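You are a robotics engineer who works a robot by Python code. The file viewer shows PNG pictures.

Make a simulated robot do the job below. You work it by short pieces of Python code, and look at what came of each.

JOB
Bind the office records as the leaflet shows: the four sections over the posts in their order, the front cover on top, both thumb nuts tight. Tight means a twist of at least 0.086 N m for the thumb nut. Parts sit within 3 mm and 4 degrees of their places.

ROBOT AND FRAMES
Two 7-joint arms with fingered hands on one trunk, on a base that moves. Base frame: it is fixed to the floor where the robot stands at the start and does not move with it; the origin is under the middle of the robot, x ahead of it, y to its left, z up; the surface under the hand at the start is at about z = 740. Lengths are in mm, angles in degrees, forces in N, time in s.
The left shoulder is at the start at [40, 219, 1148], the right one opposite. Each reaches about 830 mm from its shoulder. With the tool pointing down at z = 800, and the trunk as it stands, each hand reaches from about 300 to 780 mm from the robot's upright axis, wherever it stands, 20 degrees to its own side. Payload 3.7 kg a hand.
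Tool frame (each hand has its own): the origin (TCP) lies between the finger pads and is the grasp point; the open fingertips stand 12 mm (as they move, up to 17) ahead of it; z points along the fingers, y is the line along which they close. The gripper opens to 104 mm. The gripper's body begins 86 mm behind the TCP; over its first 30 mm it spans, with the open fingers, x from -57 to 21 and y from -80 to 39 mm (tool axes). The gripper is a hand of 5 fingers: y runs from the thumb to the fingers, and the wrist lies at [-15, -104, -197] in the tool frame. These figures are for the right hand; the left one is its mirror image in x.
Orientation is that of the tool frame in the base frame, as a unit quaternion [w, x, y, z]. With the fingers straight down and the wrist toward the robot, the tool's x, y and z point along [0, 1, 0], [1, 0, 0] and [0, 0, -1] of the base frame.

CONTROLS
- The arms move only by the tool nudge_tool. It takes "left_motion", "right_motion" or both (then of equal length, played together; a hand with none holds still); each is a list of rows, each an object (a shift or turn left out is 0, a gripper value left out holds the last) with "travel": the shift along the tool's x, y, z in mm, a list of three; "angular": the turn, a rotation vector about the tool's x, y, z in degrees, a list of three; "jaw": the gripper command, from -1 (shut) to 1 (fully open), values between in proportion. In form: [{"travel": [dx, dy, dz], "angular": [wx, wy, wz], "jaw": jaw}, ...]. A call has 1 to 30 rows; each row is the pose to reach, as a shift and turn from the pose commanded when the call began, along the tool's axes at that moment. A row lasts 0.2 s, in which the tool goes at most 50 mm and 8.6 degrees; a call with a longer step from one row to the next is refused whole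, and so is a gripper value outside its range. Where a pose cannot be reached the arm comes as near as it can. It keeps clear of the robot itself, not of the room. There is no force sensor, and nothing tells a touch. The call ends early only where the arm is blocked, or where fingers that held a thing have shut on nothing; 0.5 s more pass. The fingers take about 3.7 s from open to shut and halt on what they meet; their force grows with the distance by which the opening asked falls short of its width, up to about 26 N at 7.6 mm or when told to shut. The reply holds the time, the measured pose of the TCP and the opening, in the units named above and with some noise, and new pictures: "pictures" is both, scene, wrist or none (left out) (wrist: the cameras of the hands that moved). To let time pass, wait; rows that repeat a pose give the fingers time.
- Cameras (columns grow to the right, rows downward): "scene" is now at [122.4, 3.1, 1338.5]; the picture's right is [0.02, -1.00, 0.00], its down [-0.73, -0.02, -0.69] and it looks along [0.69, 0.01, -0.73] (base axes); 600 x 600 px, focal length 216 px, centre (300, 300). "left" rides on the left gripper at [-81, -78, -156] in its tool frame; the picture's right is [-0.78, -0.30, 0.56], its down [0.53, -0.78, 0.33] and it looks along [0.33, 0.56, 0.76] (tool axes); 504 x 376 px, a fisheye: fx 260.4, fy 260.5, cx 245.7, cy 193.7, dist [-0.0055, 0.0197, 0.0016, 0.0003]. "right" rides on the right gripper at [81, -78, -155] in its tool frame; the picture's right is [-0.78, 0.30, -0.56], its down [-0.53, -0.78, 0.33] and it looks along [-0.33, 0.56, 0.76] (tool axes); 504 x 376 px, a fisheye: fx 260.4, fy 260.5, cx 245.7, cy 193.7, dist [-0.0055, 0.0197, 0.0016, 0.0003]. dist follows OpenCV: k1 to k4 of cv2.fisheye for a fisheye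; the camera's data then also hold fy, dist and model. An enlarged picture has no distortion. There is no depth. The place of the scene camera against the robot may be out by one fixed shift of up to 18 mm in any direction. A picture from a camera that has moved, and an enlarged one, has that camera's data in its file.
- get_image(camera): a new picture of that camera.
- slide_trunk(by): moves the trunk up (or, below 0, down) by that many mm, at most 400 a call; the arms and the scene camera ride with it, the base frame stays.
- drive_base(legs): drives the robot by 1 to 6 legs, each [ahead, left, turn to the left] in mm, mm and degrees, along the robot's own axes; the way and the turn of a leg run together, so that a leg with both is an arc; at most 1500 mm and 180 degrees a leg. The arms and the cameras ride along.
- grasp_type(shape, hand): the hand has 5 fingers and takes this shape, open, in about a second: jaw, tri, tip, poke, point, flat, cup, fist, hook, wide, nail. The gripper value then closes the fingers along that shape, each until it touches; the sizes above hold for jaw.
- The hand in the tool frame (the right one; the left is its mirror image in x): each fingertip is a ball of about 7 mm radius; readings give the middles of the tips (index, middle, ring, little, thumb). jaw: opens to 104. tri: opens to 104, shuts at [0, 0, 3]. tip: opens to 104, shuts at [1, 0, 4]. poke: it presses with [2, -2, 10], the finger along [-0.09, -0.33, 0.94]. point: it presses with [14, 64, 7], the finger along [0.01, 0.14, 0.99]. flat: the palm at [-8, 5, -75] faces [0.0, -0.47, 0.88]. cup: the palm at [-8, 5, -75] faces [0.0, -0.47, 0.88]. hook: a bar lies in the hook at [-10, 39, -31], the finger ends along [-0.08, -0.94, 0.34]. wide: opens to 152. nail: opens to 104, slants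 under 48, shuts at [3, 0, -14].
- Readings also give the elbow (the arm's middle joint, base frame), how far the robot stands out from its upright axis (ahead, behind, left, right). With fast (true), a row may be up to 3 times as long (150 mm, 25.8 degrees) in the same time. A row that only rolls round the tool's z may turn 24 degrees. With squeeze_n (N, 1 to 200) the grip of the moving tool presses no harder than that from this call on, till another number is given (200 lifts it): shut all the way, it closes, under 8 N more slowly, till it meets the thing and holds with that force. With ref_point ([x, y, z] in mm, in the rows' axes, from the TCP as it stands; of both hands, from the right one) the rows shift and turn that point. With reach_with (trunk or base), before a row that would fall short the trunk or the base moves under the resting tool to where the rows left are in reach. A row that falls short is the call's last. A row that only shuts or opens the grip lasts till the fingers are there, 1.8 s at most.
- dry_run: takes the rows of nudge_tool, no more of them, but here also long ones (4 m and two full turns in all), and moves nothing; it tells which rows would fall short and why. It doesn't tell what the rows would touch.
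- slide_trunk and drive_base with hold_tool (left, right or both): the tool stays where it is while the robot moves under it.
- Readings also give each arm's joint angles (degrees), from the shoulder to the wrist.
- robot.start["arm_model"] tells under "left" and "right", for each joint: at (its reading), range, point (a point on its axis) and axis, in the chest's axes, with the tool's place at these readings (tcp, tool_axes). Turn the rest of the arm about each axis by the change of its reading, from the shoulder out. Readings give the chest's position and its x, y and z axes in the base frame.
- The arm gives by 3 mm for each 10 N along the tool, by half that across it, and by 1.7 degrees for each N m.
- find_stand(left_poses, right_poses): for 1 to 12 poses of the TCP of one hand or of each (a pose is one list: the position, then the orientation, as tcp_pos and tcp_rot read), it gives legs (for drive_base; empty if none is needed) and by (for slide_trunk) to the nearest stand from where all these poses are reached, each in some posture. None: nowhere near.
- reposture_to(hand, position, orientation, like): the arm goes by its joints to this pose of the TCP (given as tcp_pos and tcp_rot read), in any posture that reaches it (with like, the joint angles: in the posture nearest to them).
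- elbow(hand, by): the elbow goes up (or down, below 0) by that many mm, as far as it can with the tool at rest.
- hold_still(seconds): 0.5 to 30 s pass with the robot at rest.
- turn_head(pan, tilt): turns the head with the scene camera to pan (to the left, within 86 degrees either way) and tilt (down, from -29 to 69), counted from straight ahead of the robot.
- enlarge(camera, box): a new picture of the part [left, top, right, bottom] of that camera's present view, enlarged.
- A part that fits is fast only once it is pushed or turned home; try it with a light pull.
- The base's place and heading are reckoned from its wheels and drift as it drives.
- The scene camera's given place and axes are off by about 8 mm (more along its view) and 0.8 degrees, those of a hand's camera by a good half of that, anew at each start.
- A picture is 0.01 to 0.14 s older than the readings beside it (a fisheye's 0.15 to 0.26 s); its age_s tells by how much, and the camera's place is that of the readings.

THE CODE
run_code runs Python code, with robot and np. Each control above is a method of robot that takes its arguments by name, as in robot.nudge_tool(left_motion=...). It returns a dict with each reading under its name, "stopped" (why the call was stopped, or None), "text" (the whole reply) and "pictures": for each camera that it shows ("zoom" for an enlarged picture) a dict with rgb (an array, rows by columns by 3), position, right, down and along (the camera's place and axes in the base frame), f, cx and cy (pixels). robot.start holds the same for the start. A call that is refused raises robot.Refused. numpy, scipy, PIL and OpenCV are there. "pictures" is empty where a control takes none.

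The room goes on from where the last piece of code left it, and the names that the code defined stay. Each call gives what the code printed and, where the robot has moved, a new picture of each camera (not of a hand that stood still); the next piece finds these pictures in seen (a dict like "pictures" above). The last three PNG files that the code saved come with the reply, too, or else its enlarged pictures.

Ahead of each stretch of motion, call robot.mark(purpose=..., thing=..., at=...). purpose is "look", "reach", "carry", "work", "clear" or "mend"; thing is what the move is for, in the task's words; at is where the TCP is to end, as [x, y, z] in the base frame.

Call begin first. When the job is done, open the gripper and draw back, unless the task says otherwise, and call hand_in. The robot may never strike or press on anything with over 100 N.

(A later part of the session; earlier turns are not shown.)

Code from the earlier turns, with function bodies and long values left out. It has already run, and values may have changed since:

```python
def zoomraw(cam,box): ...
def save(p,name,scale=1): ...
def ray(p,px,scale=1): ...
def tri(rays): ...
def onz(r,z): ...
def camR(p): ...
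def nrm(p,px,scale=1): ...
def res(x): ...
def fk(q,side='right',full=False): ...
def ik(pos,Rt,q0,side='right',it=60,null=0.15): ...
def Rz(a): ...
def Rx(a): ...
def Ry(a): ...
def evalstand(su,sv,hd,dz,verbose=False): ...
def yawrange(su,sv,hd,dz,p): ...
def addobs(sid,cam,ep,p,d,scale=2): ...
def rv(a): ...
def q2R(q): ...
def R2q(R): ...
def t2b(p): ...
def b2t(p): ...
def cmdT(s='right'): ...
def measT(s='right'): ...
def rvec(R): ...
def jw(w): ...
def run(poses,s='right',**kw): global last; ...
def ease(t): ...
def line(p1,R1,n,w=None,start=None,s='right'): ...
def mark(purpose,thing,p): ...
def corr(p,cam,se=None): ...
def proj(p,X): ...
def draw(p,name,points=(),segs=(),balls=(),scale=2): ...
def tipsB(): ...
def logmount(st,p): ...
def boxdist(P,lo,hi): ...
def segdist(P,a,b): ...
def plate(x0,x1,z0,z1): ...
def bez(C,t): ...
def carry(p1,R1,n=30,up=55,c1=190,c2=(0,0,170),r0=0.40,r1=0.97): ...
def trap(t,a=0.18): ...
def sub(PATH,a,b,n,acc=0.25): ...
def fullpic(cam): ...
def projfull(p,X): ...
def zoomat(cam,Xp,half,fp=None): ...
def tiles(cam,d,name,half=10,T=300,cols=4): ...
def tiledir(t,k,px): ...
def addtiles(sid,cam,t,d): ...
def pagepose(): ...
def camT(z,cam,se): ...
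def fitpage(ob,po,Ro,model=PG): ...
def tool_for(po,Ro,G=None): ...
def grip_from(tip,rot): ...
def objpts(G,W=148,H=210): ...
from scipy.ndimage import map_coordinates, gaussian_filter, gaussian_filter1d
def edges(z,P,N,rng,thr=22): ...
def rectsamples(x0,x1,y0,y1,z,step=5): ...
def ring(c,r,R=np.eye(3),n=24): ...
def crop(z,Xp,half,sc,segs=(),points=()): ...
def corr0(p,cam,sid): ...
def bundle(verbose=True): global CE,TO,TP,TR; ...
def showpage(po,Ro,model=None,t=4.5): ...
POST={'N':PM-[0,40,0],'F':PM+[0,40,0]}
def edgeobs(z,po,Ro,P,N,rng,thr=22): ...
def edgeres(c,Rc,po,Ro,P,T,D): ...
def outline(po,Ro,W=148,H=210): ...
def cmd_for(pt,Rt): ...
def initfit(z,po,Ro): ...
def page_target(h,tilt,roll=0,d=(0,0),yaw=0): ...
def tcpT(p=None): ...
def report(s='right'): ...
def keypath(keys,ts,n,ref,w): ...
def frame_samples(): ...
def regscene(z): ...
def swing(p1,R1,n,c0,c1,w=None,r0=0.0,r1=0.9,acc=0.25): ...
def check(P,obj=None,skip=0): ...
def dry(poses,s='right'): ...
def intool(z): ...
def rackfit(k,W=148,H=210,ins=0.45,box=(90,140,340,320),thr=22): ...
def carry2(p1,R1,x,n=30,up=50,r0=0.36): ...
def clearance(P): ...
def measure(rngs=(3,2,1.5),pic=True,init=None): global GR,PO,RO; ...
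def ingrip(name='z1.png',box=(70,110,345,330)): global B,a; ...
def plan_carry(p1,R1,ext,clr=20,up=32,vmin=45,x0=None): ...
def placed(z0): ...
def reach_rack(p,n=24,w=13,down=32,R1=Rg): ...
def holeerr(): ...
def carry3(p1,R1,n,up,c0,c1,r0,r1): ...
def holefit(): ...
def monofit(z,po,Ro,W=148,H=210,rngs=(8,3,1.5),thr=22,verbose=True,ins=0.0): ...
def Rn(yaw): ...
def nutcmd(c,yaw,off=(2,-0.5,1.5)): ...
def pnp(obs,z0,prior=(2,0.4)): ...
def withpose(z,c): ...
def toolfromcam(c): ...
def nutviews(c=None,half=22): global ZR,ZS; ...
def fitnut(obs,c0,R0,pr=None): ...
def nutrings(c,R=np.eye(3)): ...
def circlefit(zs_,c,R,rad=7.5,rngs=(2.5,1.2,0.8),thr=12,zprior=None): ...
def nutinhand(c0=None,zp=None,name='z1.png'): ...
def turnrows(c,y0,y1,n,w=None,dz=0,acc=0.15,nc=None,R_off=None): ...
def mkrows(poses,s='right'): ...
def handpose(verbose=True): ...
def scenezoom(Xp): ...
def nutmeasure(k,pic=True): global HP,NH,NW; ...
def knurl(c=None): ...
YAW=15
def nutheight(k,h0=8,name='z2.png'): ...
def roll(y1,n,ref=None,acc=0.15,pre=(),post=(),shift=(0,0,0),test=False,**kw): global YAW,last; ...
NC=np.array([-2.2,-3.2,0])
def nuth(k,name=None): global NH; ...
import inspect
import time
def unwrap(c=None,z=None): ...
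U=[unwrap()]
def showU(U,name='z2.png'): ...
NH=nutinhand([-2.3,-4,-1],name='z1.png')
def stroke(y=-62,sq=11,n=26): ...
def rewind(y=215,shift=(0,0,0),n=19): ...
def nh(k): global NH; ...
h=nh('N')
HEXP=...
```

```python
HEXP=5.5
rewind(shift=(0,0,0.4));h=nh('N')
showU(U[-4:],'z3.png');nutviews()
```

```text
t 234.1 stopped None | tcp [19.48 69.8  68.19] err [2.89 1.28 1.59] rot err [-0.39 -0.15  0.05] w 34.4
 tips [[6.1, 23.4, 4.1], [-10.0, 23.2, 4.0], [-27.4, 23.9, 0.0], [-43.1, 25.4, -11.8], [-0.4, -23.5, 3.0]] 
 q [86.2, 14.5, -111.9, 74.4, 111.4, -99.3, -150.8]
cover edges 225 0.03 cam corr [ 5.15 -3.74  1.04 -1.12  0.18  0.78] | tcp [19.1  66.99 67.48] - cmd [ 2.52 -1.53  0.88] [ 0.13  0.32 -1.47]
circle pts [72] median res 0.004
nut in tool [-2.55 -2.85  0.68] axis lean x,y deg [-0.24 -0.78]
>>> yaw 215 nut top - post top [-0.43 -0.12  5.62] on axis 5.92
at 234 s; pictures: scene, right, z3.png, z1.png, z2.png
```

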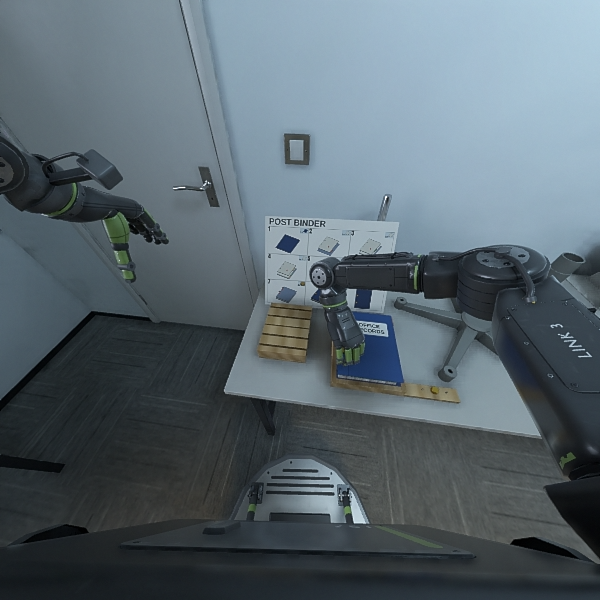

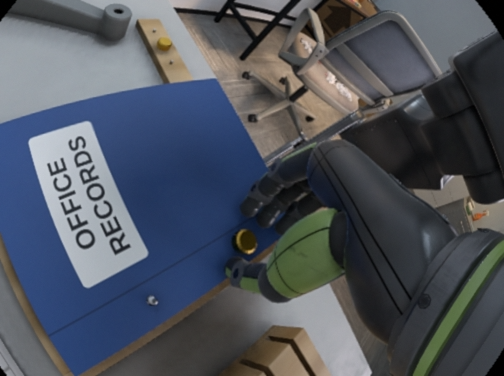

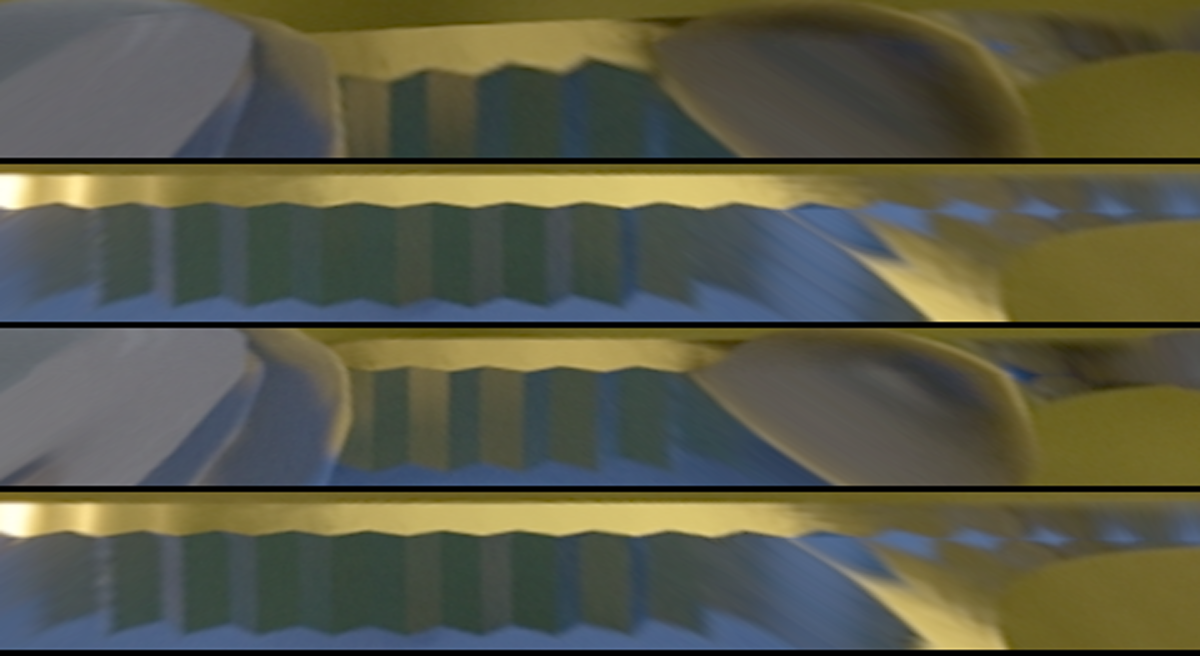

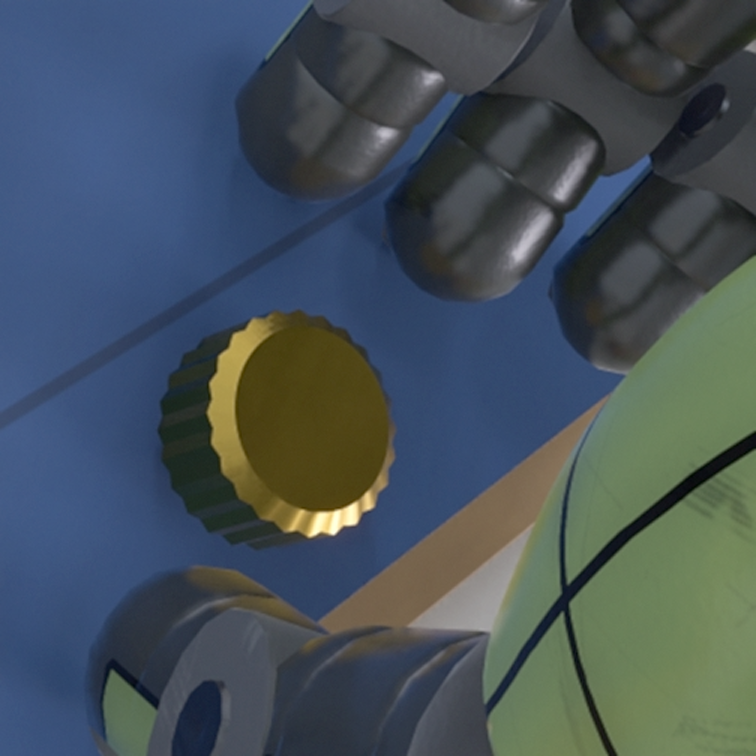

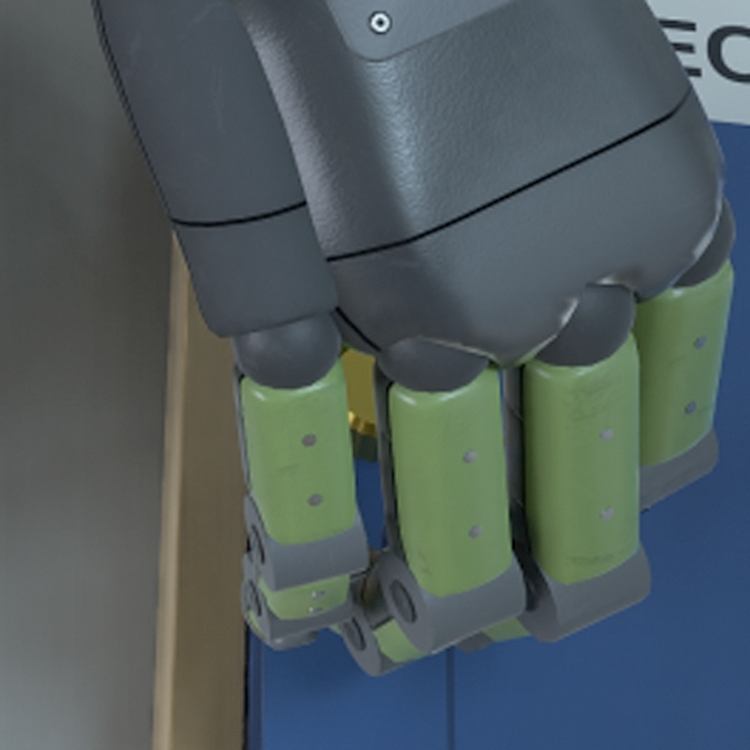

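```python
def phase(k,lo=-38,hi=7):
    "knurl angle in the table frame, modulo 15 degrees, clockwise positive"
    global NH
    time.sleep(0.3);robot.get_image(camera='right')
    c,pT,RT=handpose();zp=pT[2]-POST[k][2]-HEXP;NH=nutinhand([-2.5,-3.2,zp],zp=zp,name=None);cw=pT+RT@NH[0]
    o=c[0];d=cw-o;s=(POST[k]-o)[:2]@d[:2]/(d[:2]@d[:2]);h=(o+d*s)[2]-POST[k][2]
    u=unwrap();U.append(u);t=np.arange(-180,180,0.5);m=(t>=lo)&(t<hi)
    r=u[10:32,m,0];top=r[2:5].mean(0);bot=r[-5:].mean(0);e=np.clip((r-bot)/(top-bot),0,1)[4:-4].sum(0)
    A=np.c_[np.cos(np.radians(24*t[m])),np.sin(np.radians(24*t[m])),np.ones(m.sum()),t[m],t[m]**2];x=np.linalg.lstsq(A,e,rcond=None)[0]
    ph=np.degrees(np.arctan2(x[1],x[0]))/24;hy=-np.degrees(np.arctan2(RT[1,0],RT[0,0]))
    print('>>> height %.2f | knurl in hand %.2f, in room %.2f (amp %.2f, res %.2f), hand angle %.1f'%(h,ph%15,(ph+hy)%15,np.hypot(*x[:2]),np.std(A@x-e),hy));return (ph+hy)%15
p0=phase('N')
stroke(162,20,9);p1=phase('N');showU(U[-2:],'z3.png');nutviews()
```

```text
cover edges 225 0.03 cam corr [ 5.15 -3.74  1.04 -1.12  0.18  0.78] | tcp [19.1  66.99 67.48] - cmd [ 2.52 -1.53  0.88] [ 0.13  0.32 -1.47]
circle pts [72] median res 0.006
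nut in tool [-2.59 -2.82  0.74] axis lean x,y deg [-0.33 -0.89]
>>> height 5.92 | knurl in hand 6.18, in room 2.65 (amp 1.10, res 0.12), hand angle -33.5
t 238.0 stopped None | tcp [17.83 61.89 68.99] err [ 3.78 -4.27  2.39] rot err [-0.4  -0.12 -0.23] w 3.2
 tips [[6.9, 6.3, 3.5], [-12.5, 7.1, 4.3], [-28.2, 2.4, 0.0], [-41.5, 4.1, -11.9], [9.2, -1.8, -1.4]] 
 q [83.6, 27.4, -106.6, 77.6, 124.7, -82.2, -113.0]
cover edges 176 0.02 cam corr [ 0.36 -4.87 -1.48  0.36 -0.38 -1.11] | tcp [19.04 60.15 67.48] - cmd [ 4.99 -6.    0.88] [ 0.07 -0.13  0.82]
circle pts [46] median res 0.026
nut in tool [-4.89 -2.04  0.6 ] axis lean x,y deg [4.65 0.02]
>>> height 9.30 | knurl in hand 13.70, in room 0.87 (amp 0.84, res 3.48), hand angle 17.2
at 238 s; pictures: scene, right, z3.png, z1.png, z2.png
```

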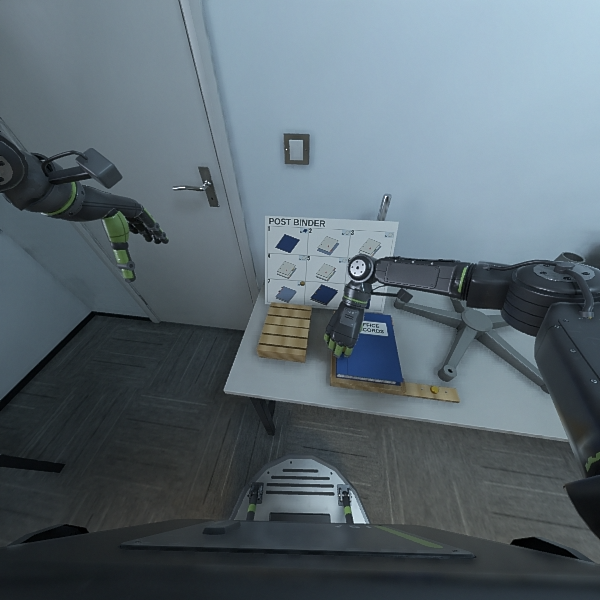

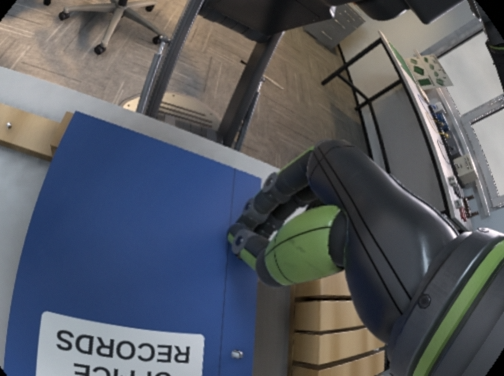

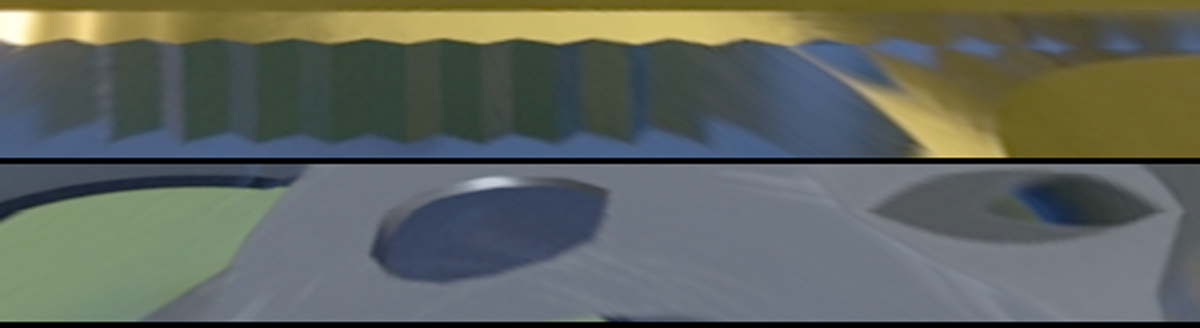

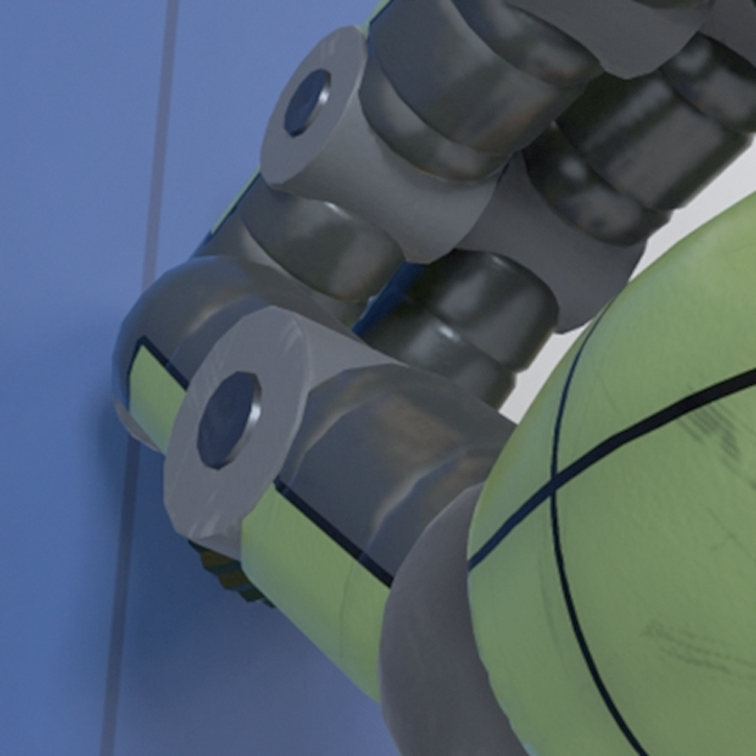

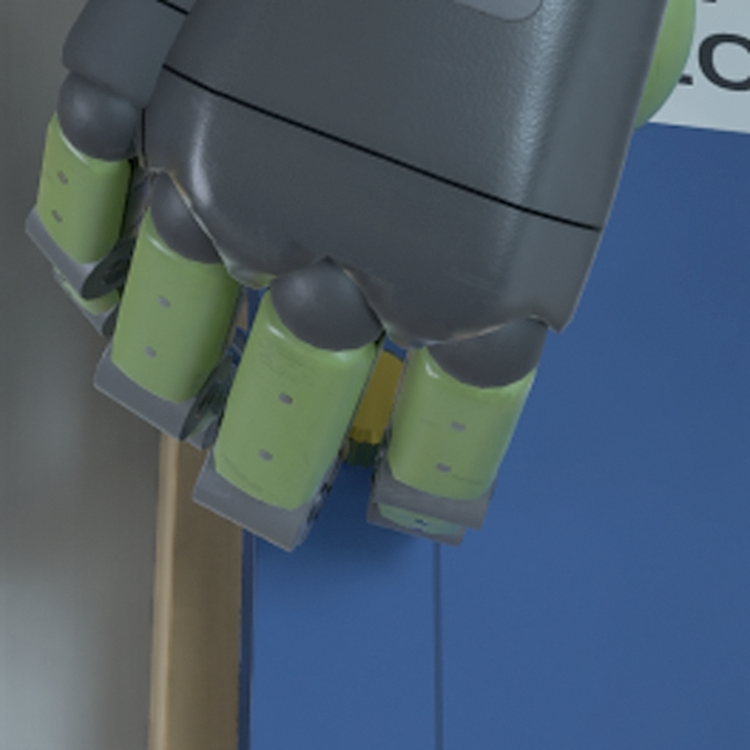

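```python
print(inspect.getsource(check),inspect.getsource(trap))
NC=np.array([-1.2,-3.2,0.]);TILT=-4
def Rt(y,a=None): return Rn(y)@Rx(TILT if a is None else a)
def ss(t): t=np.clip(t,0,1);return t*t*(3-2*t)
pc,Rc=cmdT();a0=pc+Rc@NC;a1=np.array([POST['N'][0]-2.2,POST['N'][1]+1.0,66.9])
P=[]
ups=[3,7,9,9.5,9.5,9.5,9,8,6,3.5,1.3,0]
for i,u in enumerate(ups):
    t=ss((i+1-1)/10);y=162+(112-162)*t;R=Rt(y,TILT*t);a=a0+(a1-a0)*t+[0,0,u]
    P.append((a-R@NC,R,None if i<1 else 32))
print(check(P));dry(P)
mark('mend','thumb nut',P[-1][0]);run(P);YAW=112
p1=phase('N');showU([U[-3],U[-1]],'z3.png');nutviews()
```

```text
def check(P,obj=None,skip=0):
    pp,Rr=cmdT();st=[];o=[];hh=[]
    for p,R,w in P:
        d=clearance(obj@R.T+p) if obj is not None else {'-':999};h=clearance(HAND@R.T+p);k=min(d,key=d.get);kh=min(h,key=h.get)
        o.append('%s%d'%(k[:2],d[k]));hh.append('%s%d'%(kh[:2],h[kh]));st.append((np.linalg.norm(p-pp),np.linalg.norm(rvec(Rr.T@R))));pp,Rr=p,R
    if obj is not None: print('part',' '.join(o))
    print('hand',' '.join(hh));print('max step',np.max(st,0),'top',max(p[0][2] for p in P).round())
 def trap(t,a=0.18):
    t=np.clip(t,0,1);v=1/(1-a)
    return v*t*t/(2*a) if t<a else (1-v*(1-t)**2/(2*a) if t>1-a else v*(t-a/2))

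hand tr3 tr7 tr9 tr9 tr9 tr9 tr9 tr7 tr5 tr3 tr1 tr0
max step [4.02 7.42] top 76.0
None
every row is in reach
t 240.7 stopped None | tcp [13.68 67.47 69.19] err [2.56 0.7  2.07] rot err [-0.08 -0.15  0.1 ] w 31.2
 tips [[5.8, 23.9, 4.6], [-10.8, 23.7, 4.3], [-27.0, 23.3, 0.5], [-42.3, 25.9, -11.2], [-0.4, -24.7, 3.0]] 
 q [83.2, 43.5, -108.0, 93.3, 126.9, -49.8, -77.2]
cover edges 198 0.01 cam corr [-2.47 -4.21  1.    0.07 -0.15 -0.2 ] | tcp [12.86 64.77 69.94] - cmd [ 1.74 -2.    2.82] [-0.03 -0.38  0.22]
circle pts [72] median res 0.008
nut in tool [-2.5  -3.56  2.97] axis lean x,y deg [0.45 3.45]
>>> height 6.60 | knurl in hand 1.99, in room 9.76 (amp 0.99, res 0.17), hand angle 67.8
at 241 s; pictures: scene, right, z3.png, z1.png, z2.png
```

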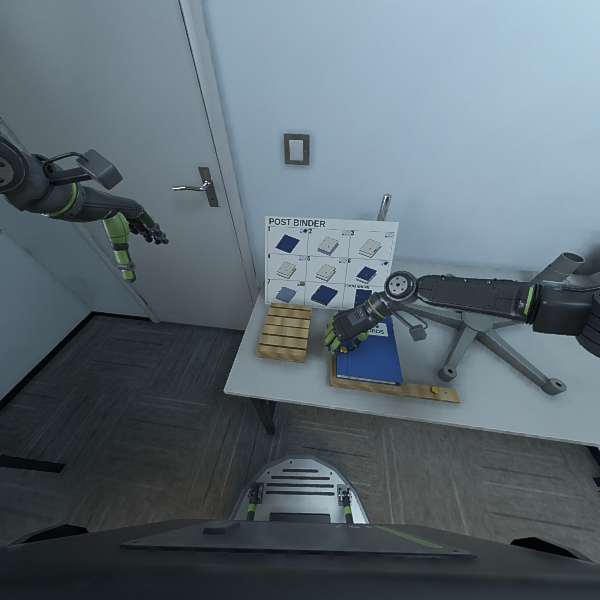

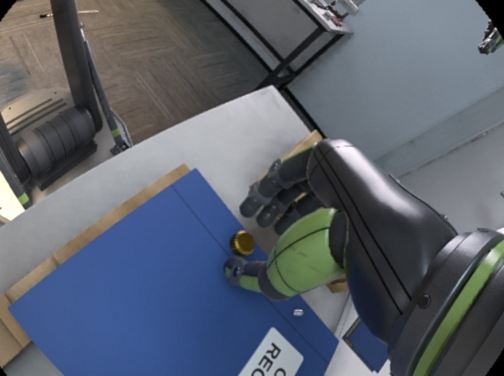

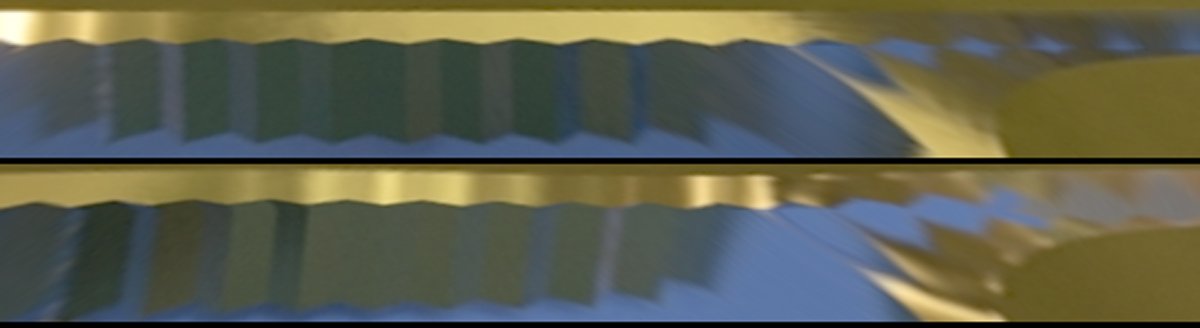

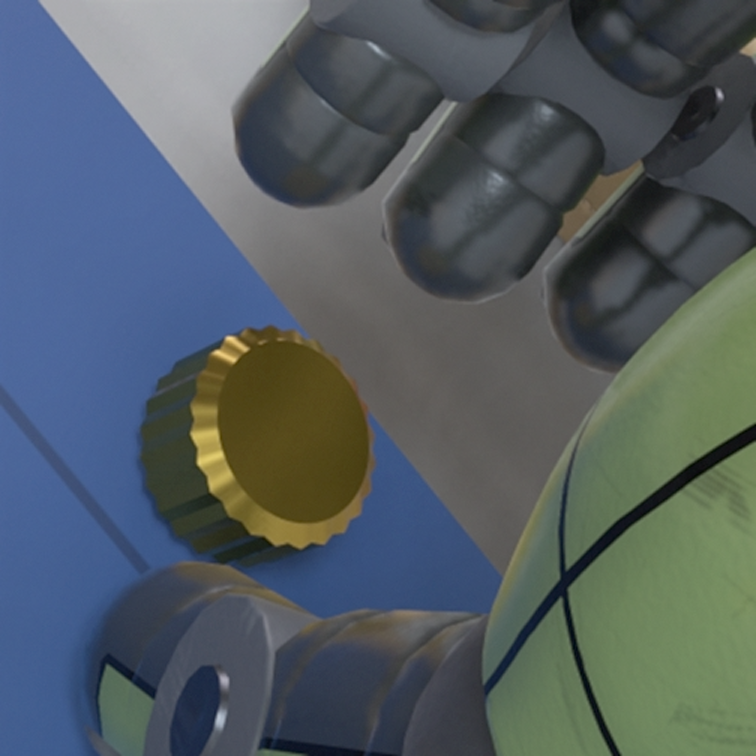

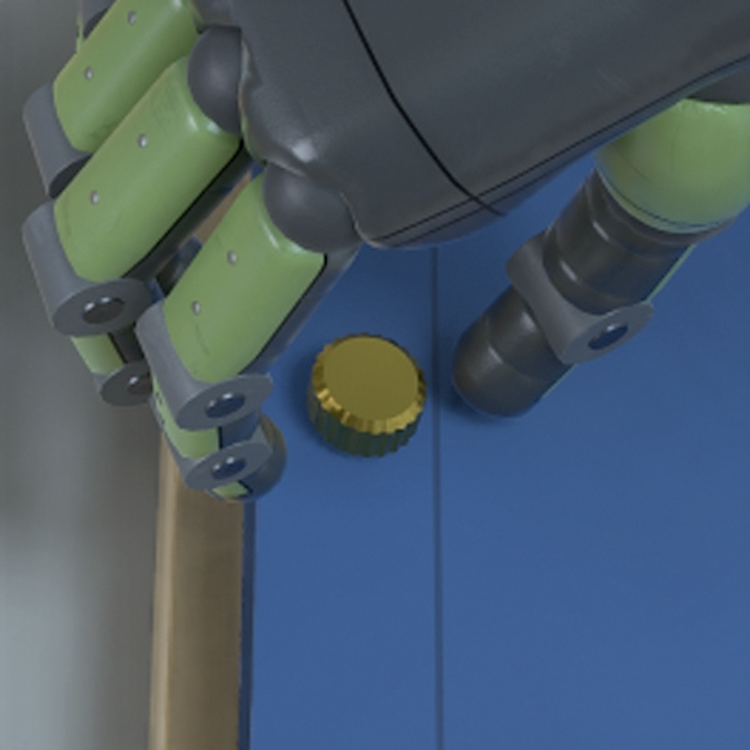

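```python
def unwrap(c=None,z=None,Rq=None):
    z=intool(zoomraw('right',[220,210,280,270])) if z is None else z
    c=NH[0] if c is None else np.array(c,float);dn=cmdT()[1].T@[0,0,-1];Rq=rv(np.degrees(np.cross([0,0,1],dn)))
    t=np.radians(np.arange(-180,180,0.5));out=[]
    for h,r in [(0,7+i*.1) for i in range(5)]+[(i*.1,7.5+i*.1) for i in range(19)]+[(1.9+i*.15,9.3) for i in range(55)]:
        px=proj(z,c+np.c_[r*np.cos(t),r*np.sin(t),h+0*t]@Rq.T)-.5;out.append(np.stack([map_coordinates(z['rgb'][...,j].astype(float),[px[:,1],px[:,0]],order=1) for j in range(3)],1))
    return np.array(out)
print(rv([0,0,90]).round(2))
p1=phase('N')
def twist(y1,n,pre=(),shift=(0,0,0),acc=0.2):
    pc,Rc=cmdT();a=pc+Rc@NC+shift;P=[]
    if np.any(shift): P+=[(a-Rc@NC,Rc,None)]
    P+=[(a-Rc@NC,Rc,w) for w in pre]
    for i in range(1,n+1): R=Rt(YAW+(y1-YAW)*trap(i/n,acc));P.append((a-R@NC,R,None))
    return P
P=twist(60,9,[0],np.array([0,0.5,-2.0]));mark('work','thumb nut',P[-1][0]);run(P,squeeze_n=16);YAW=60
p2=phase('N');showU(U[-2:],'z3.png');nutviews()
```

```text
[[ 0. -1.  0.]
 [ 1.  0.  0.]
 [ 0.  0.  1.]]
cover edges 198 0.01 cam corr [-2.46 -4.21  1.    0.07 -0.15 -0.2 ] | tcp [12.86 64.77 69.94] - cmd [ 1.74 -2.    2.81] [-0.03 -0.38  0.22]
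circle pts [72] median res 0.008
nut in tool [-2.5  -3.56  2.97] axis lean x,y deg [0.48 3.47]
>>> height 6.59 | knurl in hand 2.39, in room 10.17 (amp 1.05, res 0.13), hand angle 67.8
t 244.7 stopped None | tcp [ 8.97 67.7  67.09] err [-1.29 -2.44  1.97] rot err [-0.01  0.06  0.64] w 3.1
 tips [[6.9, 5.8, 4.2], [-11.1, 6.9, 4.1], [-27.2, 1.2, -0.5], [-42.5, 2.9, -13.1], [9.0, -4.2, -0.8]] 
 q [86.3, 51.1, -116.6, 116.7, 50.8, -27.0, 32.6]
cover edges 101 0.04 cam corr [-3.09 -1.16  1.36  0.08 -0.24 -0.45] | tcp [ 7.02 65.98 66.6 ] - cmd [-3.24 -4.16  1.48] [-0.15 -0.23  1.01]
circle pts [49] median res 0.048
nut in tool [-3.77 -4.44 -0.08] axis lean x,y deg [5.47 6.64]
>>> height 5.15 | knurl in hand 4.17, in room 3.16 (amp 2.13, res 2.52), hand angle 119.0
at 245 s; pictures: scene, right, z3.png, z1.png, z2.png
```

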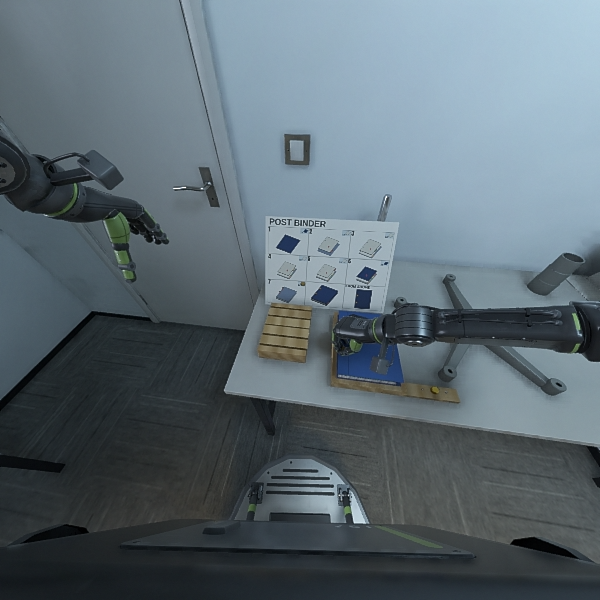

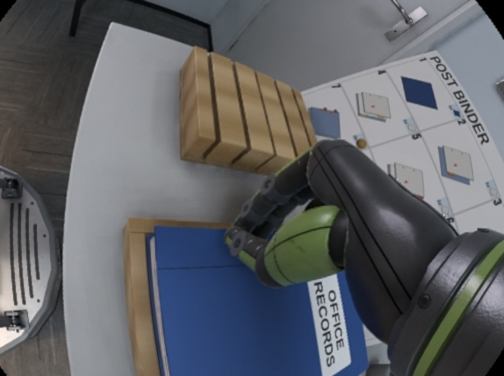

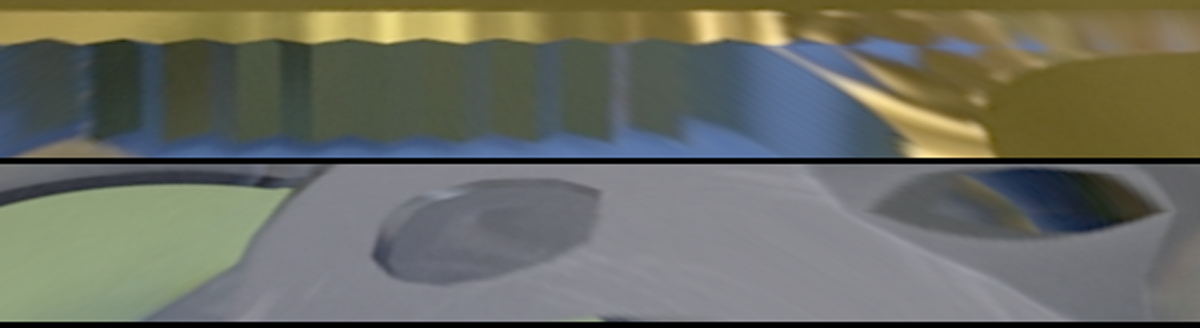

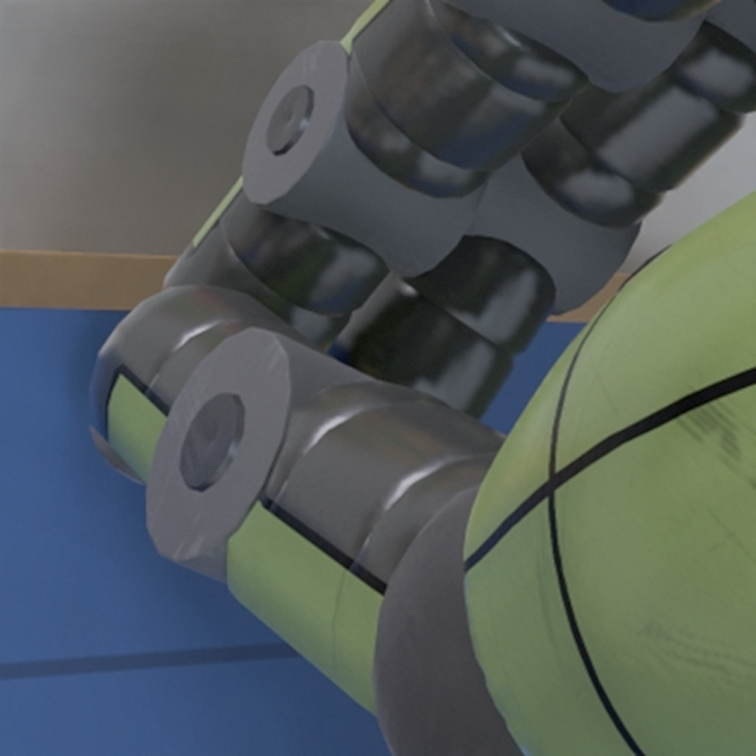

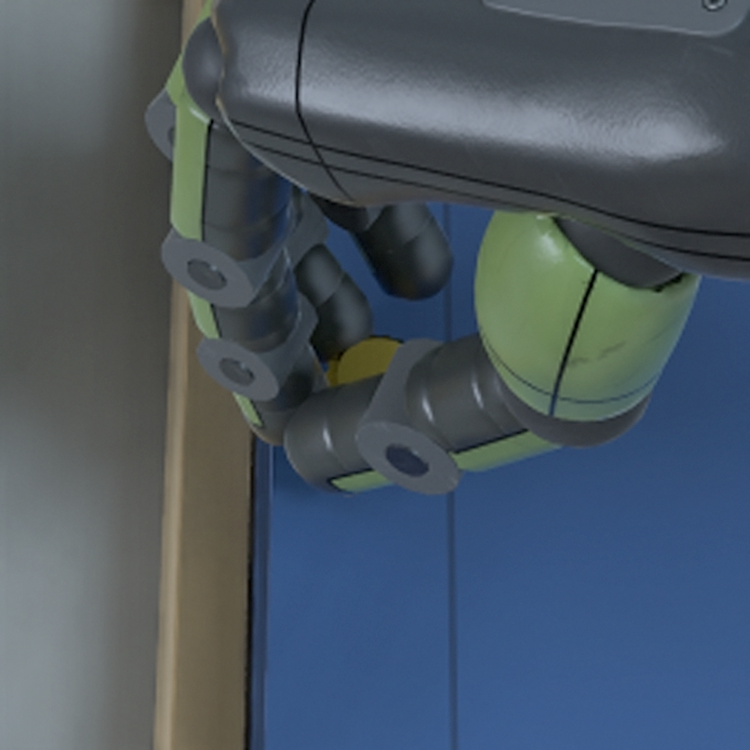

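```python
pc,Rc=cmdT();a0=pc+Rc@NC;P=[]
for i,u in enumerate([3,7,10,11.5,12.3,12.8,13]):
    t=ss((i)/6);R=Rt(60-8*t,TILT*(1-t));P.append((a0+[0,0,u]-R@NC,R,None if i<1 else 36))
mark('clear','thumb nut',P[-1][0]);run(P);YAW=52
def nutinhand(c0=None,zp=None,name='z1.png'):
    z=intool(zoomraw('right',[212,212,276,276]));c,R=circlefit([z],np.array(c0 if c0 is not None else NH[0],float),Rx(180),zprior=zp)
    print('nut in tool',c,'axis lean x,y deg',np.degrees(R[:2,2]));z['rgb']=255*(z['rgb']/255.)**0.75
    if name: draw(z,name,segs=ring(c,7.5,R,48)+ring(c-R[:,2]*9,9.4,R,48),scale=1.2)
    return c,R
_uw=unwrap
def unwrap(): return _uw(z=intool(zoomraw('right',[212,212,276,276])))
p2=phase('N');showU([U[-3],U[-1]],'z3.png');nutviews()
```

```text
t 246.5 stopped None | tcp [12.43 70.33 78.29] err [ 2.06 -0.28  0.39] rot err [ 0.23 -0.02  0.21] w 35.6
 tips [[6.0, 25.3, 4.6], [-11.3, 25.8, 5.0], [-28.5, 25.8, -0.7], [-43.5, 26.2, -12.1], [-0.2, -26.6, 3.1]] 
 q [86.0, 50.4, -112.5, 119.3, 48.2, -38.2, 43.1]
cover edges 125 0.04 cam corr [-1.   -2.34 -0.43  0.28 -0.07 -0.24] | tcp [11.37 68.78 78.54] - cmd [ 1.   -1.83  0.64] [0.18 0.1  0.51]
circle pts [67] median res 0.015
nut in tool [-1.96 -3.53 11.34] axis lean x,y deg [ 0.26 -0.36]
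>>> height 6.25 | knurl in hand 11.45, in room 3.94 (amp 1.05, res 0.12), hand angle 127.5
at 246 s; pictures: scene, right, z3.png, z1.png, z2.png
```

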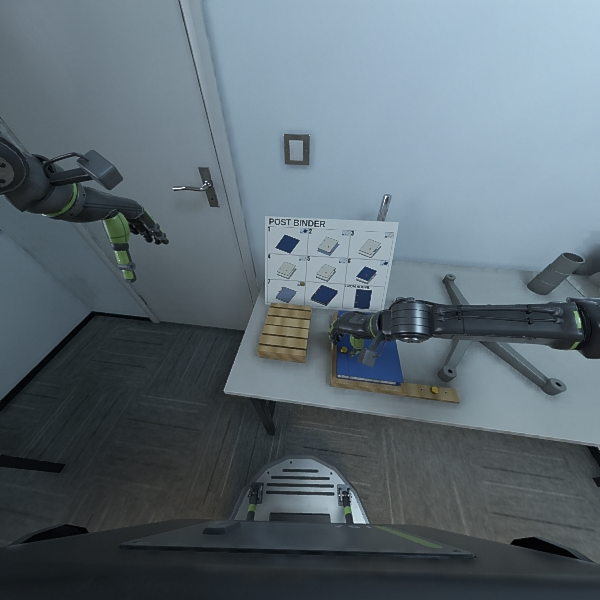

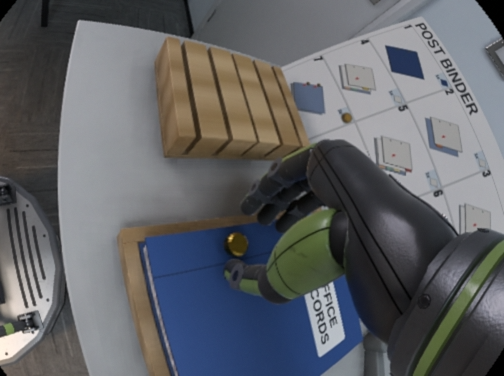

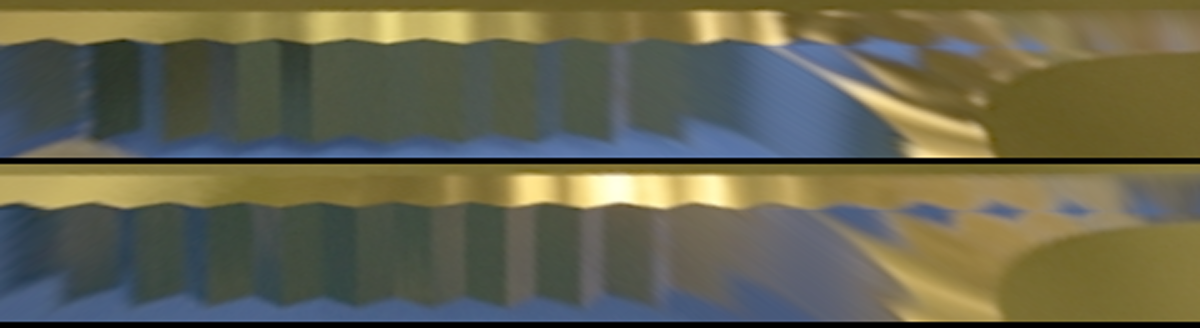

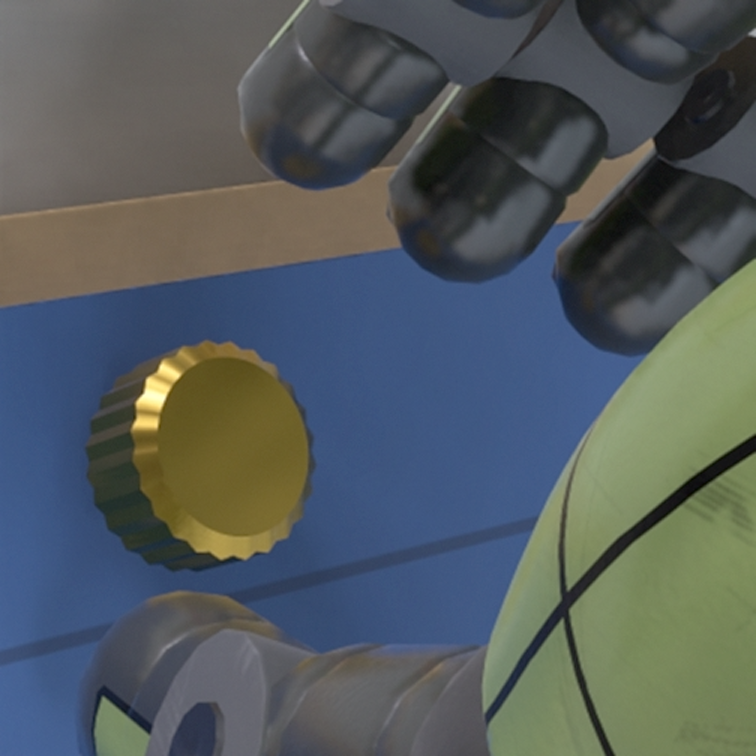

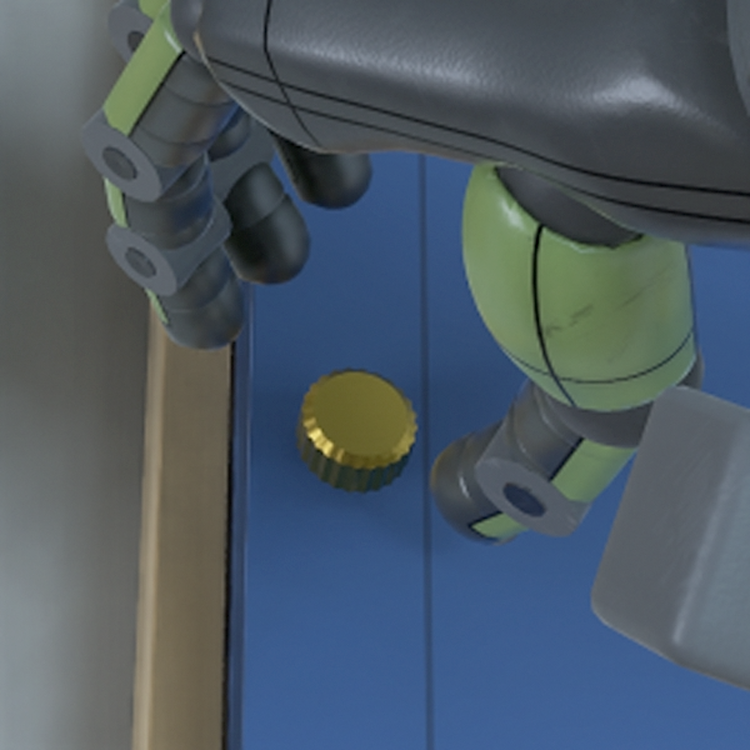

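```python
TILT=-3
pc,Rc=cmdT();a0=pc+Rc@NC;a1=np.r_[a0[:2]+(Rc@[-0.4,0,0])[:2],66.3];P=[]
for i in range(5):
    t=ss((i+1)/5);R=Rt(52+8*t,TILT*t);P.append((a0+(a1-a0)*t-R@NC,R,None))
P.append((P[-1][0],P[-1][1],0))
mark('mend','thumb nut',P[-1][0]);run(P,squeeze_n=11);YAW=60
p3=phase('N',-30,0);showU(U[-2:],'z3.png');nutviews()
```

```text
t 249.8 stopped None | tcp [12.68 70.7  68.39] err [2.17 0.24 1.92] rot err [ 0.   -0.43 -0.03] w 6.3
 tips [[6.0, 8.6, 5.3], [-10.9, 6.3, 4.6], [-27.4, 2.8, -0.6], [-42.7, 4.8, -11.7], [0.3, -17.3, 3.5]] 
 q [86.6, 51.0, -115.9, 116.6, 52.3, -28.9, 31.9]
cover edges 120 0.01 cam corr [-2.58 -1.6  -0.1  -0.08 -0.03  0.06] | tcp [11.65 68.92 67.88] - cmd [ 1.15 -1.53  1.41] [-0.04 -0.42 -0.16]
circle pts [66] median res 0.01
nut in tool [-1.41 -3.36  0.96] axis lean x,y deg [0.2  2.61]
>>> height 6.26 | knurl in hand 3.67, in room 3.83 (amp 0.92, res 0.19), hand angle 120.2
at 250 s; pictures: scene, right, z3.png, z1.png, z2.png
```

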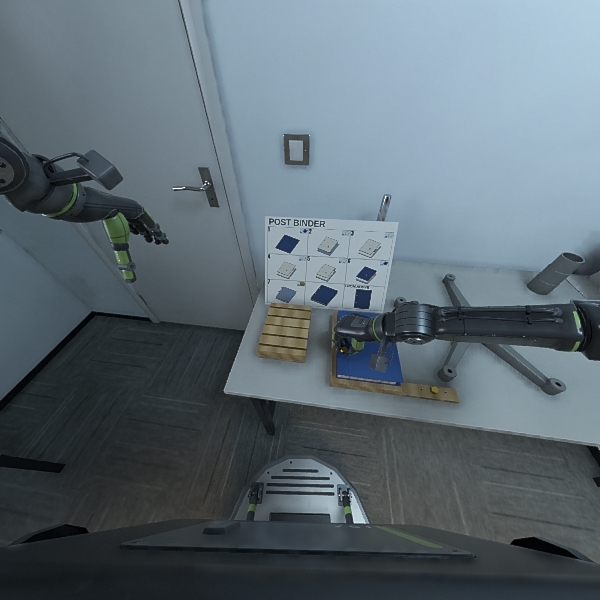

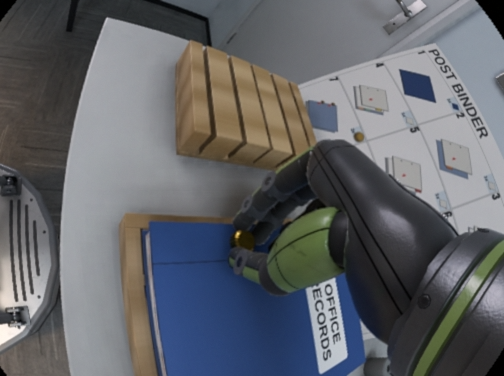

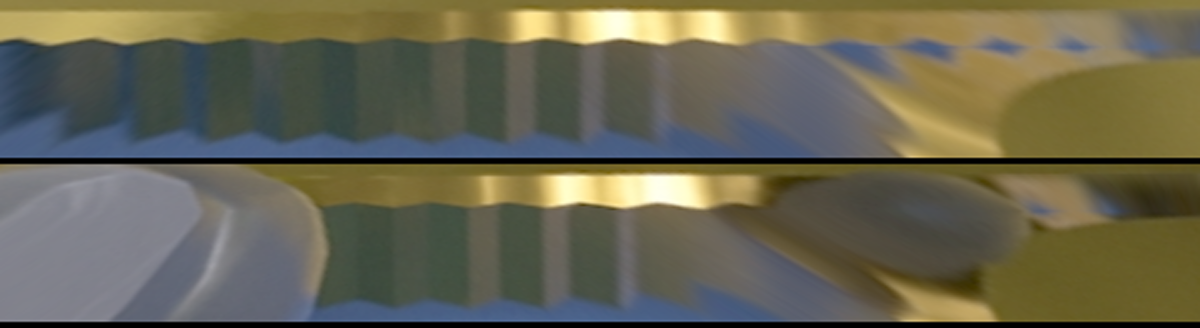

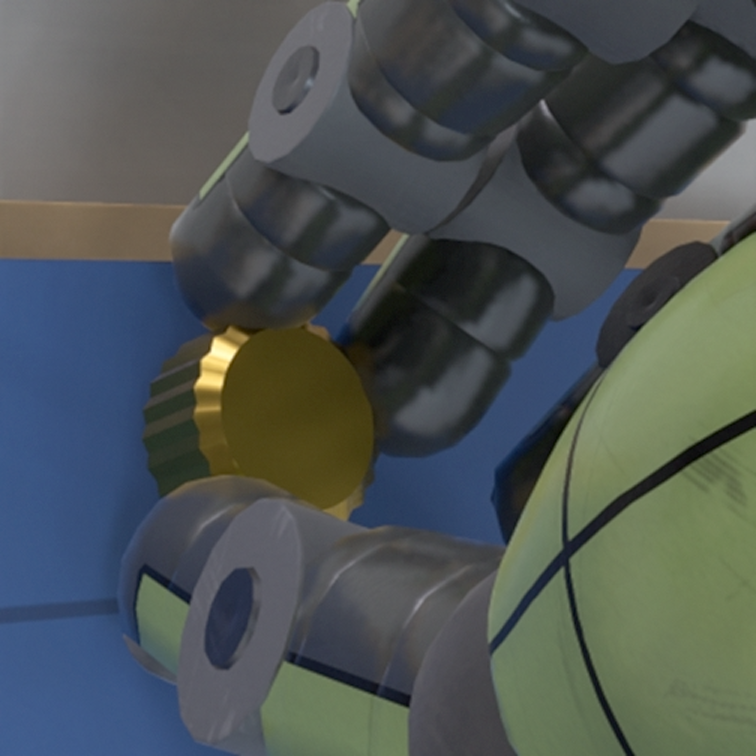

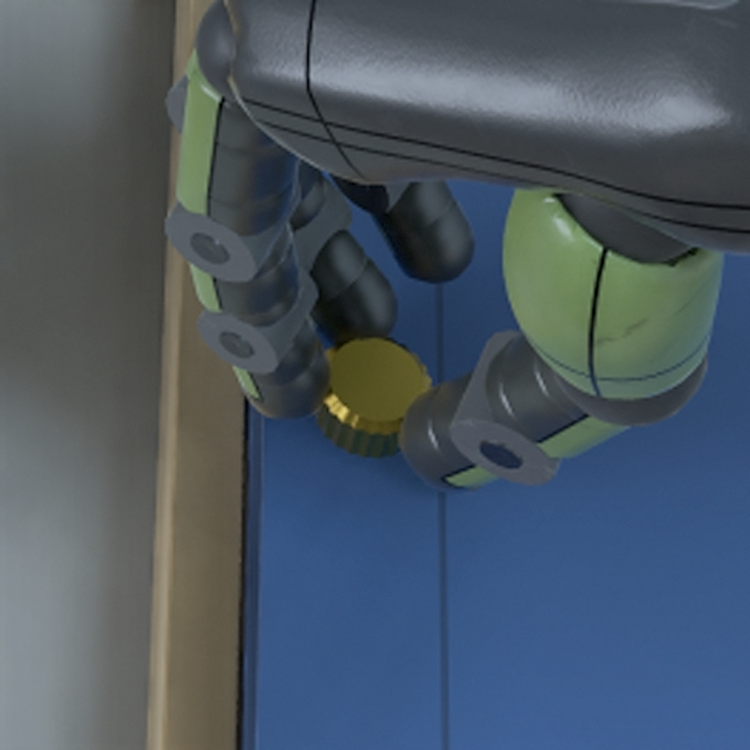

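```python
P=twist(38,4);mark('work','thumb nut',P[-1][0]);run(P);YAW=38
p4=phase('N',-30,0);showU(U[-2:],'z3.png');nutviews()
```

```text
t 251.1 stopped None | tcp [12.75 71.19 68.19] err [ 1.79 -0.49  1.72] rot err [-0.05 -0.21 -0.04] w 6.2
 tips [[7.0, 7.9, 4.6], [-10.9, 6.3, 4.6], [-27.4, 2.8, -0.6], [-42.7, 4.8, -11.7], [-2.2, -17.3, 2.6]] 
 q [76.1, 50.8, -105.2, 122.9, 30.9, -49.6, 63.7]
cover edges 112 0.05 cam corr [-2.56  0.47  0.75 -0.14 -0.33 -0.76] | tcp [11.78 70.19 66.21] - cmd [ 0.82 -1.49 -0.26] [-0.37 -0.74  0.5 ]
circle pts [66] median res 0.012
nut in tool [-1.65 -3.81 -0.08] axis lean x,y deg [-0.36  2.44]
>>> height 5.09 | knurl in hand 13.06, in room 4.56 (amp 0.99, res 0.10), hand angle 141.5
at 251 s; pictures: scene, right, z3.png, z1.png, z2.png
```

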